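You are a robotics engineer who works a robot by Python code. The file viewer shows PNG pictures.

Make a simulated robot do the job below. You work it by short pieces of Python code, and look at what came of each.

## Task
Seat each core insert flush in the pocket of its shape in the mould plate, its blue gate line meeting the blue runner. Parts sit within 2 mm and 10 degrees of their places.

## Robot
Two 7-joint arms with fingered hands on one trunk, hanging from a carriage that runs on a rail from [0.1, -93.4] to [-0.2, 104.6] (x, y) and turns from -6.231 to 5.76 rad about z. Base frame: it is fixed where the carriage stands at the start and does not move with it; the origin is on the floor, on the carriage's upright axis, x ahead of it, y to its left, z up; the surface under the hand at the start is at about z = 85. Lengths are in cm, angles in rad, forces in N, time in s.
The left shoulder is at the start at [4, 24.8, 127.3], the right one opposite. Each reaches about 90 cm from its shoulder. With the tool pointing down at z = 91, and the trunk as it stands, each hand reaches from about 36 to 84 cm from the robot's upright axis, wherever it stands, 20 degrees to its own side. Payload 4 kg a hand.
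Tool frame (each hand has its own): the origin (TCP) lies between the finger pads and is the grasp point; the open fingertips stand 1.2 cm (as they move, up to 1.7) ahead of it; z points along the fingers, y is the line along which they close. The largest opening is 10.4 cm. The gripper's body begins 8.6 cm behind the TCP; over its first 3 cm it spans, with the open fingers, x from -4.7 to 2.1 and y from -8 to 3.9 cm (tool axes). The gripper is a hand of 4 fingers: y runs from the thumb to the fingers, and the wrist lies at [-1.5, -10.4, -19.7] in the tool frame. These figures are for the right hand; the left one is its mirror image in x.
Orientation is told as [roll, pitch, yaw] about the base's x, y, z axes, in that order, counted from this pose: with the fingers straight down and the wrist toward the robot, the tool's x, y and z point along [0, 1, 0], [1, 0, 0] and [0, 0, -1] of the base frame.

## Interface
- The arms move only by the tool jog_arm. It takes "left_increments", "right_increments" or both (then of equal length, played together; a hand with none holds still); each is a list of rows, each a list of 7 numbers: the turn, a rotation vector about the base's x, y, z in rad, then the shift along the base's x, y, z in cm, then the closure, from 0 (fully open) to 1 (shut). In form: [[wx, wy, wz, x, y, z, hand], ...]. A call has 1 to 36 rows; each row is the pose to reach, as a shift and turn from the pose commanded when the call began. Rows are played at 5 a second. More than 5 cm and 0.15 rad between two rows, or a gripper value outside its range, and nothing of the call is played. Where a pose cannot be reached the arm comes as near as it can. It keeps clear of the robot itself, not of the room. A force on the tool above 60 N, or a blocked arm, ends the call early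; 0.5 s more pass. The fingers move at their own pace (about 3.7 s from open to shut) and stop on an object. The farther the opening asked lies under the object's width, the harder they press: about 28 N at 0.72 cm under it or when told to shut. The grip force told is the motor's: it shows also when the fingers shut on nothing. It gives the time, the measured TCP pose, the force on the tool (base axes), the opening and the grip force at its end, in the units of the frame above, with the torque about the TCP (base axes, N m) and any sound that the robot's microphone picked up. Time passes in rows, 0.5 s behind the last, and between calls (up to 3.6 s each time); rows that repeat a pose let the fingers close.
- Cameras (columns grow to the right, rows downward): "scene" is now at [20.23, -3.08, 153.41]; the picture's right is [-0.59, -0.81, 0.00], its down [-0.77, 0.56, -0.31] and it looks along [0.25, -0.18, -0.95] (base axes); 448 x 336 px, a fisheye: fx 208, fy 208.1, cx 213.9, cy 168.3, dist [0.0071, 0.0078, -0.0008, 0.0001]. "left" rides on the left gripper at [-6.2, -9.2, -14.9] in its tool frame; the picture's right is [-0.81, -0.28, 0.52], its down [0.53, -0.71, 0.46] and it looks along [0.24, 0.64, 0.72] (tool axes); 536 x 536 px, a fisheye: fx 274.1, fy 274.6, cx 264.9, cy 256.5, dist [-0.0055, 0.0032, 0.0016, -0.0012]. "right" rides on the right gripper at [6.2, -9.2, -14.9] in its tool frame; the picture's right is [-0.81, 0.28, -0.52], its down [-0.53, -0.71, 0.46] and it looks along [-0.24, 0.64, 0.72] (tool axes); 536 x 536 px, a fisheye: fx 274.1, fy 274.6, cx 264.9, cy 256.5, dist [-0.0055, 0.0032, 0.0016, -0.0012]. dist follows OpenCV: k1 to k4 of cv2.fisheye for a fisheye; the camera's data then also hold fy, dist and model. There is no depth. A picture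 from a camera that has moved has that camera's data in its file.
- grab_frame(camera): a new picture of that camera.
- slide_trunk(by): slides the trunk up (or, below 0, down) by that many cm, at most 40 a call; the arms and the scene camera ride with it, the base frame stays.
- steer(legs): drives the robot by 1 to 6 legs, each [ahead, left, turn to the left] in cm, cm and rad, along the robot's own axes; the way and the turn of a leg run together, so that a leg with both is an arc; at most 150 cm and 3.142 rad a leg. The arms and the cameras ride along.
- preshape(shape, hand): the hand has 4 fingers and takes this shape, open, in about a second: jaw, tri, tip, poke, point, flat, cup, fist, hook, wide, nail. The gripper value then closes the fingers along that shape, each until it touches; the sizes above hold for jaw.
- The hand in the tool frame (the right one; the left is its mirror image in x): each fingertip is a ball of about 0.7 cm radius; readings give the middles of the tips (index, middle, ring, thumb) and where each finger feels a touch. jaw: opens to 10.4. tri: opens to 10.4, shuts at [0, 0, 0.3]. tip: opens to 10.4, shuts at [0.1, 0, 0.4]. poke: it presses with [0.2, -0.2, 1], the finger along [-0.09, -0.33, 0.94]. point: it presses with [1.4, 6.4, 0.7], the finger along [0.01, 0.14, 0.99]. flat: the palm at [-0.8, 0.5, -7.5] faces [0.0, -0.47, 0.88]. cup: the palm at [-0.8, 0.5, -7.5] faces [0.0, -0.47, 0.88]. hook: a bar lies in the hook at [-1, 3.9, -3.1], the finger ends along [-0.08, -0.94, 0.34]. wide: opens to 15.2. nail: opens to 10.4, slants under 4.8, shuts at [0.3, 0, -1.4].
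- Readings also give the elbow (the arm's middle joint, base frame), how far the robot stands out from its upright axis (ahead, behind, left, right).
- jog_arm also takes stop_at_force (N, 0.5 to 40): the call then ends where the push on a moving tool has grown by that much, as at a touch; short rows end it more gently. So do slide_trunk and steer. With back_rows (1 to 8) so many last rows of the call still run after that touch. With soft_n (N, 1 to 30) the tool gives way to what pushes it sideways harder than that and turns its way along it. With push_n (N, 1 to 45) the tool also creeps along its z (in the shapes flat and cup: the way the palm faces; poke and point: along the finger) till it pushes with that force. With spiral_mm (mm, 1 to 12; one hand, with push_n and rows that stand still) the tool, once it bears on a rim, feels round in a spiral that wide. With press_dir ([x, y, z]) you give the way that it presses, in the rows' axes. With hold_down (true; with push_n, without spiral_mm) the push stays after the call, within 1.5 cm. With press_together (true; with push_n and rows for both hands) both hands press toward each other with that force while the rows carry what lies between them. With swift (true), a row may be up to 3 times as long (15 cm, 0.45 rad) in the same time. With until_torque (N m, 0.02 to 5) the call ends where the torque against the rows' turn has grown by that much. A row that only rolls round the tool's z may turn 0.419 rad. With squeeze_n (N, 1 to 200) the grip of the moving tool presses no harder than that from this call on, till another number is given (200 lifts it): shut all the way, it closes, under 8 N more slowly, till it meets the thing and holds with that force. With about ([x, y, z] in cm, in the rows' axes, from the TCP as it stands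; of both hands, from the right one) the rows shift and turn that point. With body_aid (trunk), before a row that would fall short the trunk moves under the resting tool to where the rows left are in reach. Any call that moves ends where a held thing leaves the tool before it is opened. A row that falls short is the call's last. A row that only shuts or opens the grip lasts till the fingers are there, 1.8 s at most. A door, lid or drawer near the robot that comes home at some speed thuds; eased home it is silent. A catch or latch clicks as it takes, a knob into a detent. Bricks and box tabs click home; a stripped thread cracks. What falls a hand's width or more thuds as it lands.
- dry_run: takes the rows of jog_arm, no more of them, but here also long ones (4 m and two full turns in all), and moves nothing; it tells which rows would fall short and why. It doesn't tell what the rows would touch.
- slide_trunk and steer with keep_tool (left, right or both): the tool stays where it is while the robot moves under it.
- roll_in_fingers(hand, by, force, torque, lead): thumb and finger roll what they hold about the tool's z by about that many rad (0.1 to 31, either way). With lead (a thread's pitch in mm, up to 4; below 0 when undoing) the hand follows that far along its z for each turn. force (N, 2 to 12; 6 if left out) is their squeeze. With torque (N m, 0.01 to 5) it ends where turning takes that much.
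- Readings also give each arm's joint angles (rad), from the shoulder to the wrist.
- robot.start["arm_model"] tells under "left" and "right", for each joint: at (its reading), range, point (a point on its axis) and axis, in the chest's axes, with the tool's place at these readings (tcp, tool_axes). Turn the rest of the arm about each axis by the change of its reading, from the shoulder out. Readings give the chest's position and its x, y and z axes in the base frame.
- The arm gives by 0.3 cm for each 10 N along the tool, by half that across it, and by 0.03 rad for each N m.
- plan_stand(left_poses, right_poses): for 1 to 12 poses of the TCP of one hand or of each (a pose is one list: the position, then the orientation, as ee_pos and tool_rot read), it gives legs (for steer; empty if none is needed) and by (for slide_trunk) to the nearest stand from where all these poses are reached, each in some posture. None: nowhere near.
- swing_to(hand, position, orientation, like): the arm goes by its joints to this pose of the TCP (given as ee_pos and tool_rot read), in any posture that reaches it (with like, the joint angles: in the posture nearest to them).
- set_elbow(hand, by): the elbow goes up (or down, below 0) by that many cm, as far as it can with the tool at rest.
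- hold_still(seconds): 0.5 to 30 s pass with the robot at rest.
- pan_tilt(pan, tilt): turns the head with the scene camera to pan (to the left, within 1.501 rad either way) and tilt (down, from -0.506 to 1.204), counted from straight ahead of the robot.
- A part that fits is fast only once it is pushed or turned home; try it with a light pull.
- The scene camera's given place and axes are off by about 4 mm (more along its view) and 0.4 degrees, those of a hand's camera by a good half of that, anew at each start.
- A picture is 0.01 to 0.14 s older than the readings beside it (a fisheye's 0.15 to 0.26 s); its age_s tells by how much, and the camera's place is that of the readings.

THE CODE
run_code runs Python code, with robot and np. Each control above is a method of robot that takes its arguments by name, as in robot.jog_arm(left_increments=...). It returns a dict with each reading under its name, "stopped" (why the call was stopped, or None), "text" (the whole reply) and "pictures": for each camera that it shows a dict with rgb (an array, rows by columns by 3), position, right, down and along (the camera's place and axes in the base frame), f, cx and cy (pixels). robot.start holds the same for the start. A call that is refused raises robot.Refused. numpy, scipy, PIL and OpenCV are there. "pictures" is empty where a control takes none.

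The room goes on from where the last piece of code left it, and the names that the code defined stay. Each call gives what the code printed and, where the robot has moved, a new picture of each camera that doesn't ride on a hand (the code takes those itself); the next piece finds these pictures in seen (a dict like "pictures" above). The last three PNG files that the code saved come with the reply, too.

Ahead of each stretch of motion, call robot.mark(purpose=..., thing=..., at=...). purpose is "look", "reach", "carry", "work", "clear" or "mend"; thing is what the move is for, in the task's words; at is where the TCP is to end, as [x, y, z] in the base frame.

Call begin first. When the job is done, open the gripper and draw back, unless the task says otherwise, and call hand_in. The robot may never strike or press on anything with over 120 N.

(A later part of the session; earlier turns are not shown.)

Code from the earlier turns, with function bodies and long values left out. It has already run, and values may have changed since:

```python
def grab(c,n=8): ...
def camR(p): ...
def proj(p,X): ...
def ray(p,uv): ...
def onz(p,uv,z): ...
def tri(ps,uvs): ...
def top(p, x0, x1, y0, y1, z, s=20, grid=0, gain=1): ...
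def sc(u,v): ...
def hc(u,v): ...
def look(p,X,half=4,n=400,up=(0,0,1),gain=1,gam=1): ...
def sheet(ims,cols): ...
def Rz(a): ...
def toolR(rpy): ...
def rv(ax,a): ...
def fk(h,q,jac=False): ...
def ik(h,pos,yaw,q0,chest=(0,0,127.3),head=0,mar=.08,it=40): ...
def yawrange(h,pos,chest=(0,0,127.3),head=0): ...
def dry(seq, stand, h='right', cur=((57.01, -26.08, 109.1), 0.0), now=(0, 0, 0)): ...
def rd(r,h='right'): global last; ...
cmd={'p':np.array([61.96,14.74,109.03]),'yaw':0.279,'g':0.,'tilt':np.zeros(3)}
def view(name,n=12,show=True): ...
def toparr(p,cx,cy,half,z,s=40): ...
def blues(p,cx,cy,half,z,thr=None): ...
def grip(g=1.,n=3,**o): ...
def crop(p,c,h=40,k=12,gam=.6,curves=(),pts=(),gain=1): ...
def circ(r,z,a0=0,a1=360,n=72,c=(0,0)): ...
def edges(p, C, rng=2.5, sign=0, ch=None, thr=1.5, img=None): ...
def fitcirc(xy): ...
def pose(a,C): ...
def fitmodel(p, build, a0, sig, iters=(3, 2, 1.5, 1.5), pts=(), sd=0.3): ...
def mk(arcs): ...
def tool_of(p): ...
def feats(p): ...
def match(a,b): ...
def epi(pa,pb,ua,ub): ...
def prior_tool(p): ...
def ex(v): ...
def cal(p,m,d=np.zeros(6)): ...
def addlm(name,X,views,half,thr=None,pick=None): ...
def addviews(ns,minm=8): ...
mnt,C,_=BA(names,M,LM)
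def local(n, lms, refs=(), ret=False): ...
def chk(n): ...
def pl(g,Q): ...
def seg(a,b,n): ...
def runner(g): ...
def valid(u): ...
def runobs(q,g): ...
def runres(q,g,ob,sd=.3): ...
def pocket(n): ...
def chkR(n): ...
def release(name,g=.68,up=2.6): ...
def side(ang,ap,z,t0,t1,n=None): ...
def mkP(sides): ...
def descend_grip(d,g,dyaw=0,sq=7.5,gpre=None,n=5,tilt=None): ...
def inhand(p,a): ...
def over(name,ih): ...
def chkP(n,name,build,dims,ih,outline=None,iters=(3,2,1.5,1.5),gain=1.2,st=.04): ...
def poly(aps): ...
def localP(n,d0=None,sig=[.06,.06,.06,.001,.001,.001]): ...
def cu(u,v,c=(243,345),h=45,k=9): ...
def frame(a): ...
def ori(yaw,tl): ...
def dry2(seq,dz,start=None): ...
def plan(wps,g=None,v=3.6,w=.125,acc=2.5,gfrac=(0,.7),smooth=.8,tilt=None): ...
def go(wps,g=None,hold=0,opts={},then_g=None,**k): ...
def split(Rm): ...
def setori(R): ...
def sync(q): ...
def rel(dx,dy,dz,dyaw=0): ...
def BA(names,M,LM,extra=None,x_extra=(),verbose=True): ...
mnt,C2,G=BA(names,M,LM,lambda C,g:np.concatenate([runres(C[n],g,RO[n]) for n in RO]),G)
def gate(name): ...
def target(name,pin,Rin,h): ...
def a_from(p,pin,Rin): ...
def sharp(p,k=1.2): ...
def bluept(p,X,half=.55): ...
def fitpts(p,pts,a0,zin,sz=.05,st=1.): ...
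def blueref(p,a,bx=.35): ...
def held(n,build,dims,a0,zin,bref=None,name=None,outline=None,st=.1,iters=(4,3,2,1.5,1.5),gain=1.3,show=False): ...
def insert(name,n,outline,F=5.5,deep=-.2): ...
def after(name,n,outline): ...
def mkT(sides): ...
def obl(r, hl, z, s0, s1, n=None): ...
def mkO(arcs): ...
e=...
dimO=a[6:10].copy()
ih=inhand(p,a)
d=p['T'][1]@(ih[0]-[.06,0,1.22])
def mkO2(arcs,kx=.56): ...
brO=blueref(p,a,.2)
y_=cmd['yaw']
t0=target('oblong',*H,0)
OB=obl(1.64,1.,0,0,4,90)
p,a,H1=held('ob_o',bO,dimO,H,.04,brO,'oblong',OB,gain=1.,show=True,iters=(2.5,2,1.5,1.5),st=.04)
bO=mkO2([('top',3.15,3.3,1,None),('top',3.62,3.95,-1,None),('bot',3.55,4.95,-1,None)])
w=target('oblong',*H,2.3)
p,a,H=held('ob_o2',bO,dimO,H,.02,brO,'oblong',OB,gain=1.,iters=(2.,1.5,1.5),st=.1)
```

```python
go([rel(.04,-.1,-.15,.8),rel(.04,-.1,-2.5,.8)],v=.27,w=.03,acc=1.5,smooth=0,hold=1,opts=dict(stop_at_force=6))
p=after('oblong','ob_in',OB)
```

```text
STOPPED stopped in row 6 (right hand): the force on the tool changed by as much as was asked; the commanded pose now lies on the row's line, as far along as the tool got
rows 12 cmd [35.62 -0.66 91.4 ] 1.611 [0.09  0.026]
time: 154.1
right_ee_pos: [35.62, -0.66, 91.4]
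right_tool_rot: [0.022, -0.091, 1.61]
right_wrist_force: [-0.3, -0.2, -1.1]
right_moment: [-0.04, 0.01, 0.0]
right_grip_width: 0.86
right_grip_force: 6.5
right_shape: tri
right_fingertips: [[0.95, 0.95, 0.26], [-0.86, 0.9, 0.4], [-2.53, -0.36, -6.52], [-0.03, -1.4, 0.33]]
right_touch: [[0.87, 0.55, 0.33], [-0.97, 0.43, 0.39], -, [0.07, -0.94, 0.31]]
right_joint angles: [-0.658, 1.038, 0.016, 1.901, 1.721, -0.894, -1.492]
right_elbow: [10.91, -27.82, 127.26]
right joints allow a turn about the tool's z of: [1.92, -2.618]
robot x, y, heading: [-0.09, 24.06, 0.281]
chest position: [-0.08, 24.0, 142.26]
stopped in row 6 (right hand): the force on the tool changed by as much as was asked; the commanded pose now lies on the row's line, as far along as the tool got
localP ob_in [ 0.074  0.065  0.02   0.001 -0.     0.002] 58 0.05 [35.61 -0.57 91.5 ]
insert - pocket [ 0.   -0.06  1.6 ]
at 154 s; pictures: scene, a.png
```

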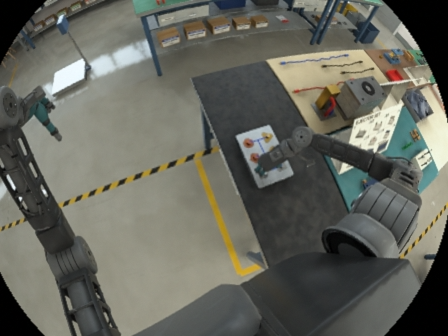

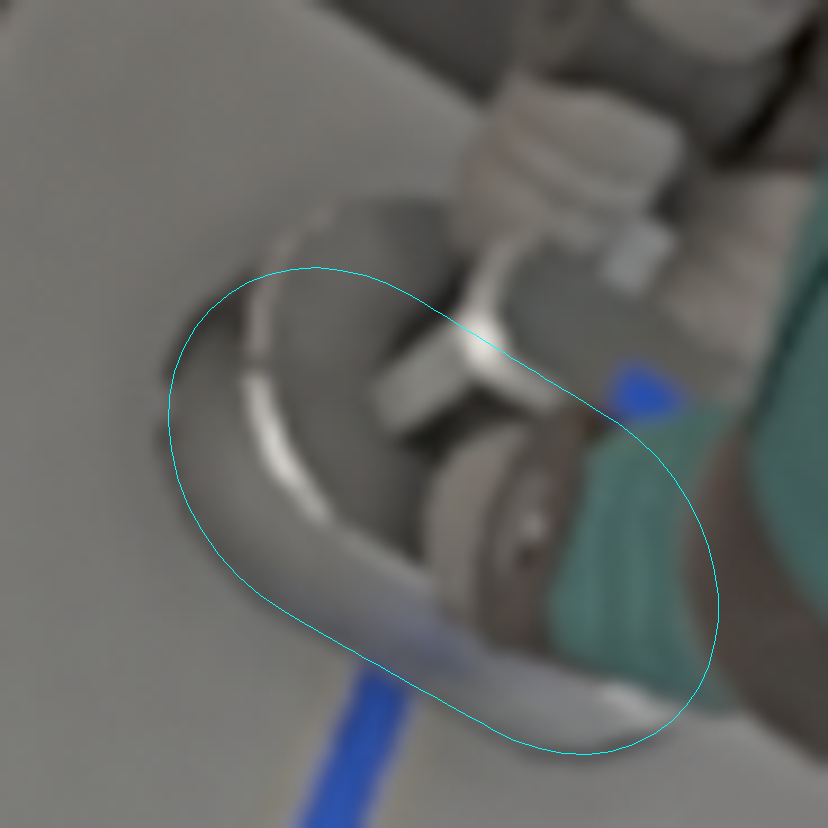

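```python
go([rel(0,.02,-1.72)],v=.33,acc=1.5,smooth=0,hold=1,opts=dict(stop_at_force=7))
p=after('oblong','ob_in2',OB)
```

```text
rows 8 cmd [35.62 -0.64 89.68] 1.611 [0.09  0.026]
time: 155.9
right_ee_pos: [35.66, -0.56, 89.85]
right_tool_rot: [0.021, -0.086, 1.609]
right_wrist_force: [-2.1, -2.0, 2.0]
right_moment: [-0.09, -0.01, 0.03]
right_grip_width: 0.86
right_grip_force: 6.6
right_shape: tri
right_fingertips: [[0.95, 0.95, 0.26], [-0.86, 0.9, 0.4], [-2.53, -0.36, -6.52], [-0.03, -1.4, 0.33]]
right_touch: [[0.9, 0.5, 0.24], [-0.87, 0.51, 0.39], -, [0.15, -1.19, 0.69]]
right_joint angles: [-0.607, 1.011, -0.038, 1.857, 1.702, -0.895, -1.511]
right_elbow: [11.31, -26.94, 126.46]
right joints allow a turn about the tool's z of: [1.92, -2.443]
robot x, y, heading: [-0.09, 24.06, 0.281]
chest position: [-0.08, 23.97, 142.26]
localP ob_in2 [ 0.086  0.066 -0.011  0.001  0.001  0.002] 57 0.05 [35.64 -0.52 89.94]
insert - pocket [ 0.03 -0.01  0.03]
at 156 s; pictures: scene, a.png
```

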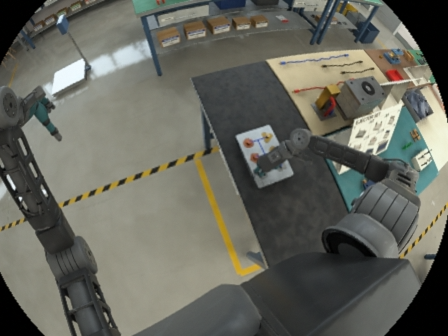

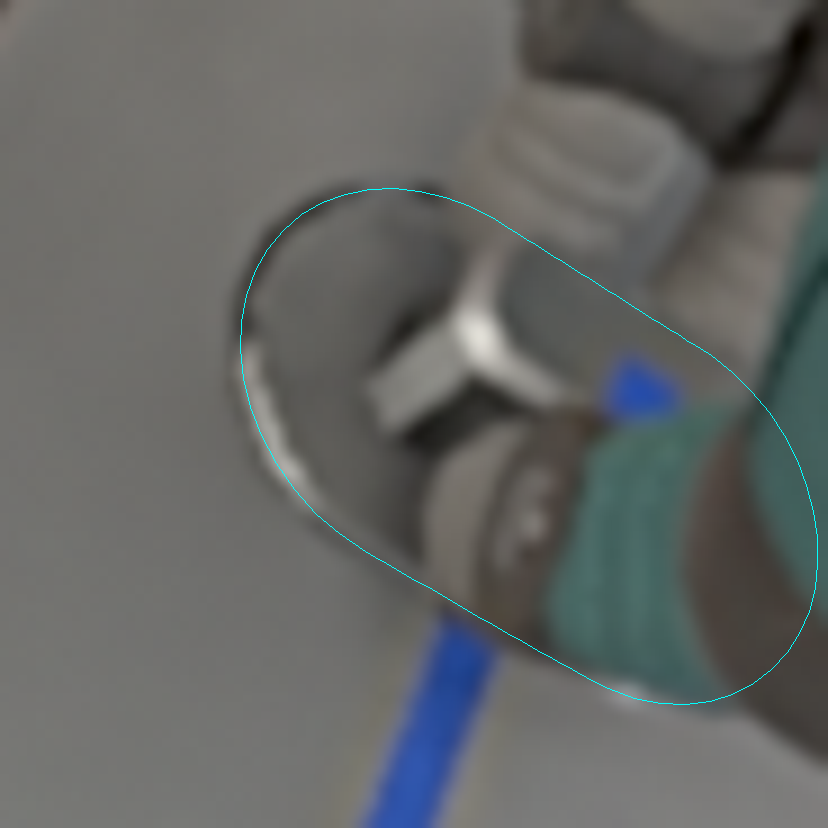

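```python
robot.mark(purpose='clear',thing='oblong core insert',at=[52,2,103])
r=robot.jog_arm(right_increments=[[0,0,0,0,0,.1,.72]]); cmd['g']=.72; cmd['p'][2]+=.1
go([rel(0,0,4),(52,2,103,65)],g=0.,v=3,hold=1,gfrac=(.25,.6))
view('end'); p=localP('end',sig=[.08,.08,.08,.003,.003,.003])
top(p,29,57,-15.5,5,G[2],40,0,1.2).save('a.png')
for nm,bx in dict(round=.55,pent=.44,oblong=.28,tri=.35,hex=.52,square=.42).items():
    X=pose([*pocket(nm),0,0,gate(nm)],[bx,0,1.53]); vs=[];us=[]
    for n in('end','ob_o','ob_in2','tr_in4','tr_o'):
        if (nm=='oblong' and n!='end') or (nm=='tri' and n.startswith('tr')): continue
        u,b_=bluept(C[n],X,.6); vs.append(C[n]); us.append(u)
    Xg=pose([*pocket(nm),0,0,gate(nm)],[1.35 if nm in('oblong','tri') else 1.6,0,0]); gl=bluept(p,Xg,.4)[1]
    print(nm,'knob mark - ideal',((tri(vs,us)[0] if len(vs)>1 else b_[0])-X).round(2),len(vs),'gate line sideways',round(gl[0][0]-Xg[0],3))
```

```text
rows 12 cmd [ 52.   2. 103.] 1.134 [0. 0.]
time: 159.2
right_ee_pos: [51.84, 1.96, 103.2]
right_tool_rot: [-0.001, 0.003, 1.138]
right_wrist_force: [-0.7, 0.1, -0.1]
right_moment: [-0.02, -0.01, 0.01]
right_grip_width: 9.59
right_grip_force: 0.0
right_shape: tri
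right_fingertips: [[0.96, 5.79, 0.29], [-0.89, 5.91, 0.43], [-2.5, -0.68, -5.58], [0.08, -5.97, 0.12]]
right_joint angles: [-0.157, 1.173, -0.138, 1.922, 1.456, -0.885, -0.635]
right_elbow: [19.9, -27.05, 129.09]
right joints allow a turn about the tool's z of: [2.269, -2.793]
robot x, y, heading: [-0.09, 24.06, 0.281]
chest position: [-0.06, 23.95, 142.28]
localP end [ 0.04   0.006 -0.029  0.    -0.001  0.001] 58 0.03 [ 51.88   1.98 103.15]
round knob mark - ideal [0.03 0.07 0.08] 5 gate line sideways 0.049
pent knob mark - ideal [0.03 0.1  0.06] 5 gate line sideways 0.033
oblong knob mark - ideal [0.01 0.07 0.  ] 1 gate line sideways 0.024
tri knob mark - ideal [ 0.   -0.01  0.11] 3 gate line sideways 0.001
hex knob mark - ideal [ 0.01 -0.04  0.08] 5 gate line sideways 0.013
square knob mark - ideal [ 0.02 -0.03  0.09] 5 gate line sideways 0.013
at 160 s; pictures: scene, r.png, a.png
```

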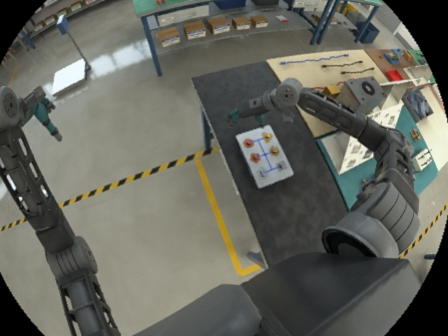

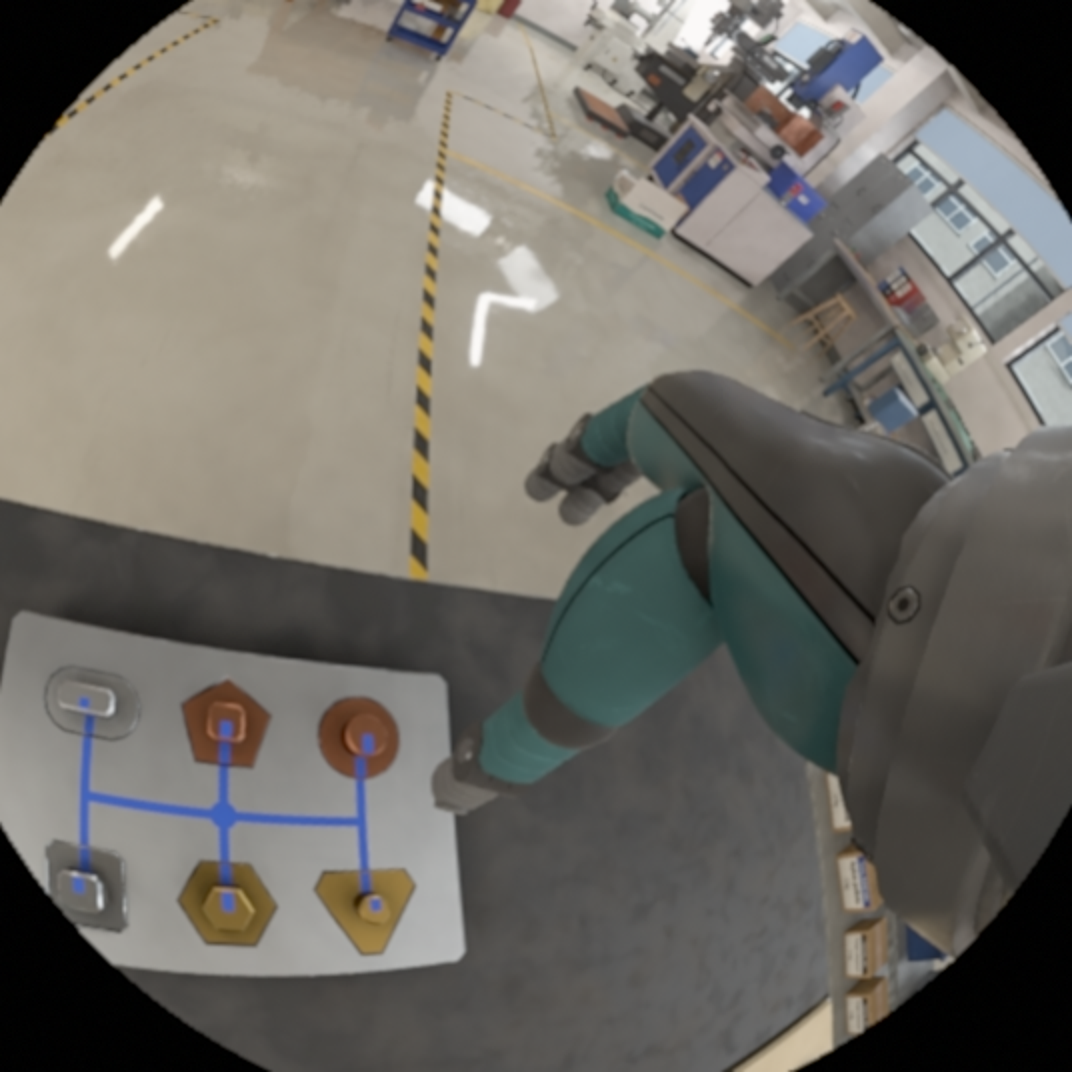

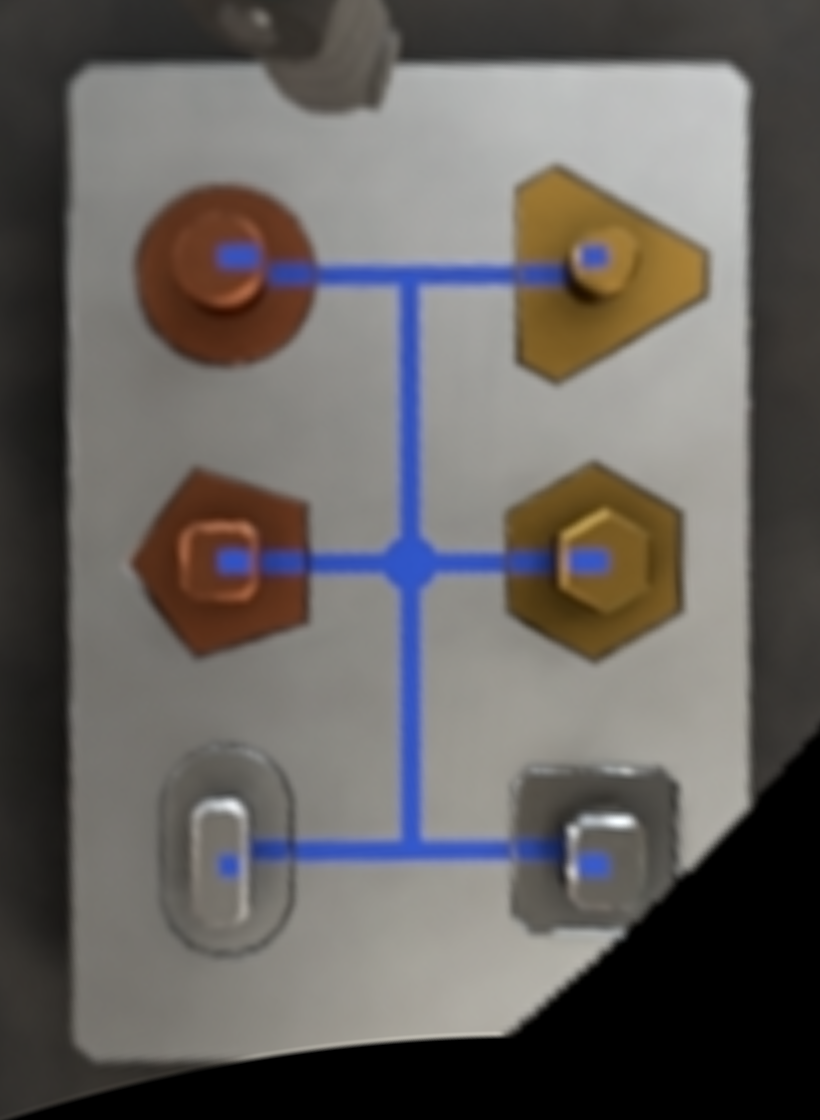

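Request:
hand_in()

```text
Handed in.
```

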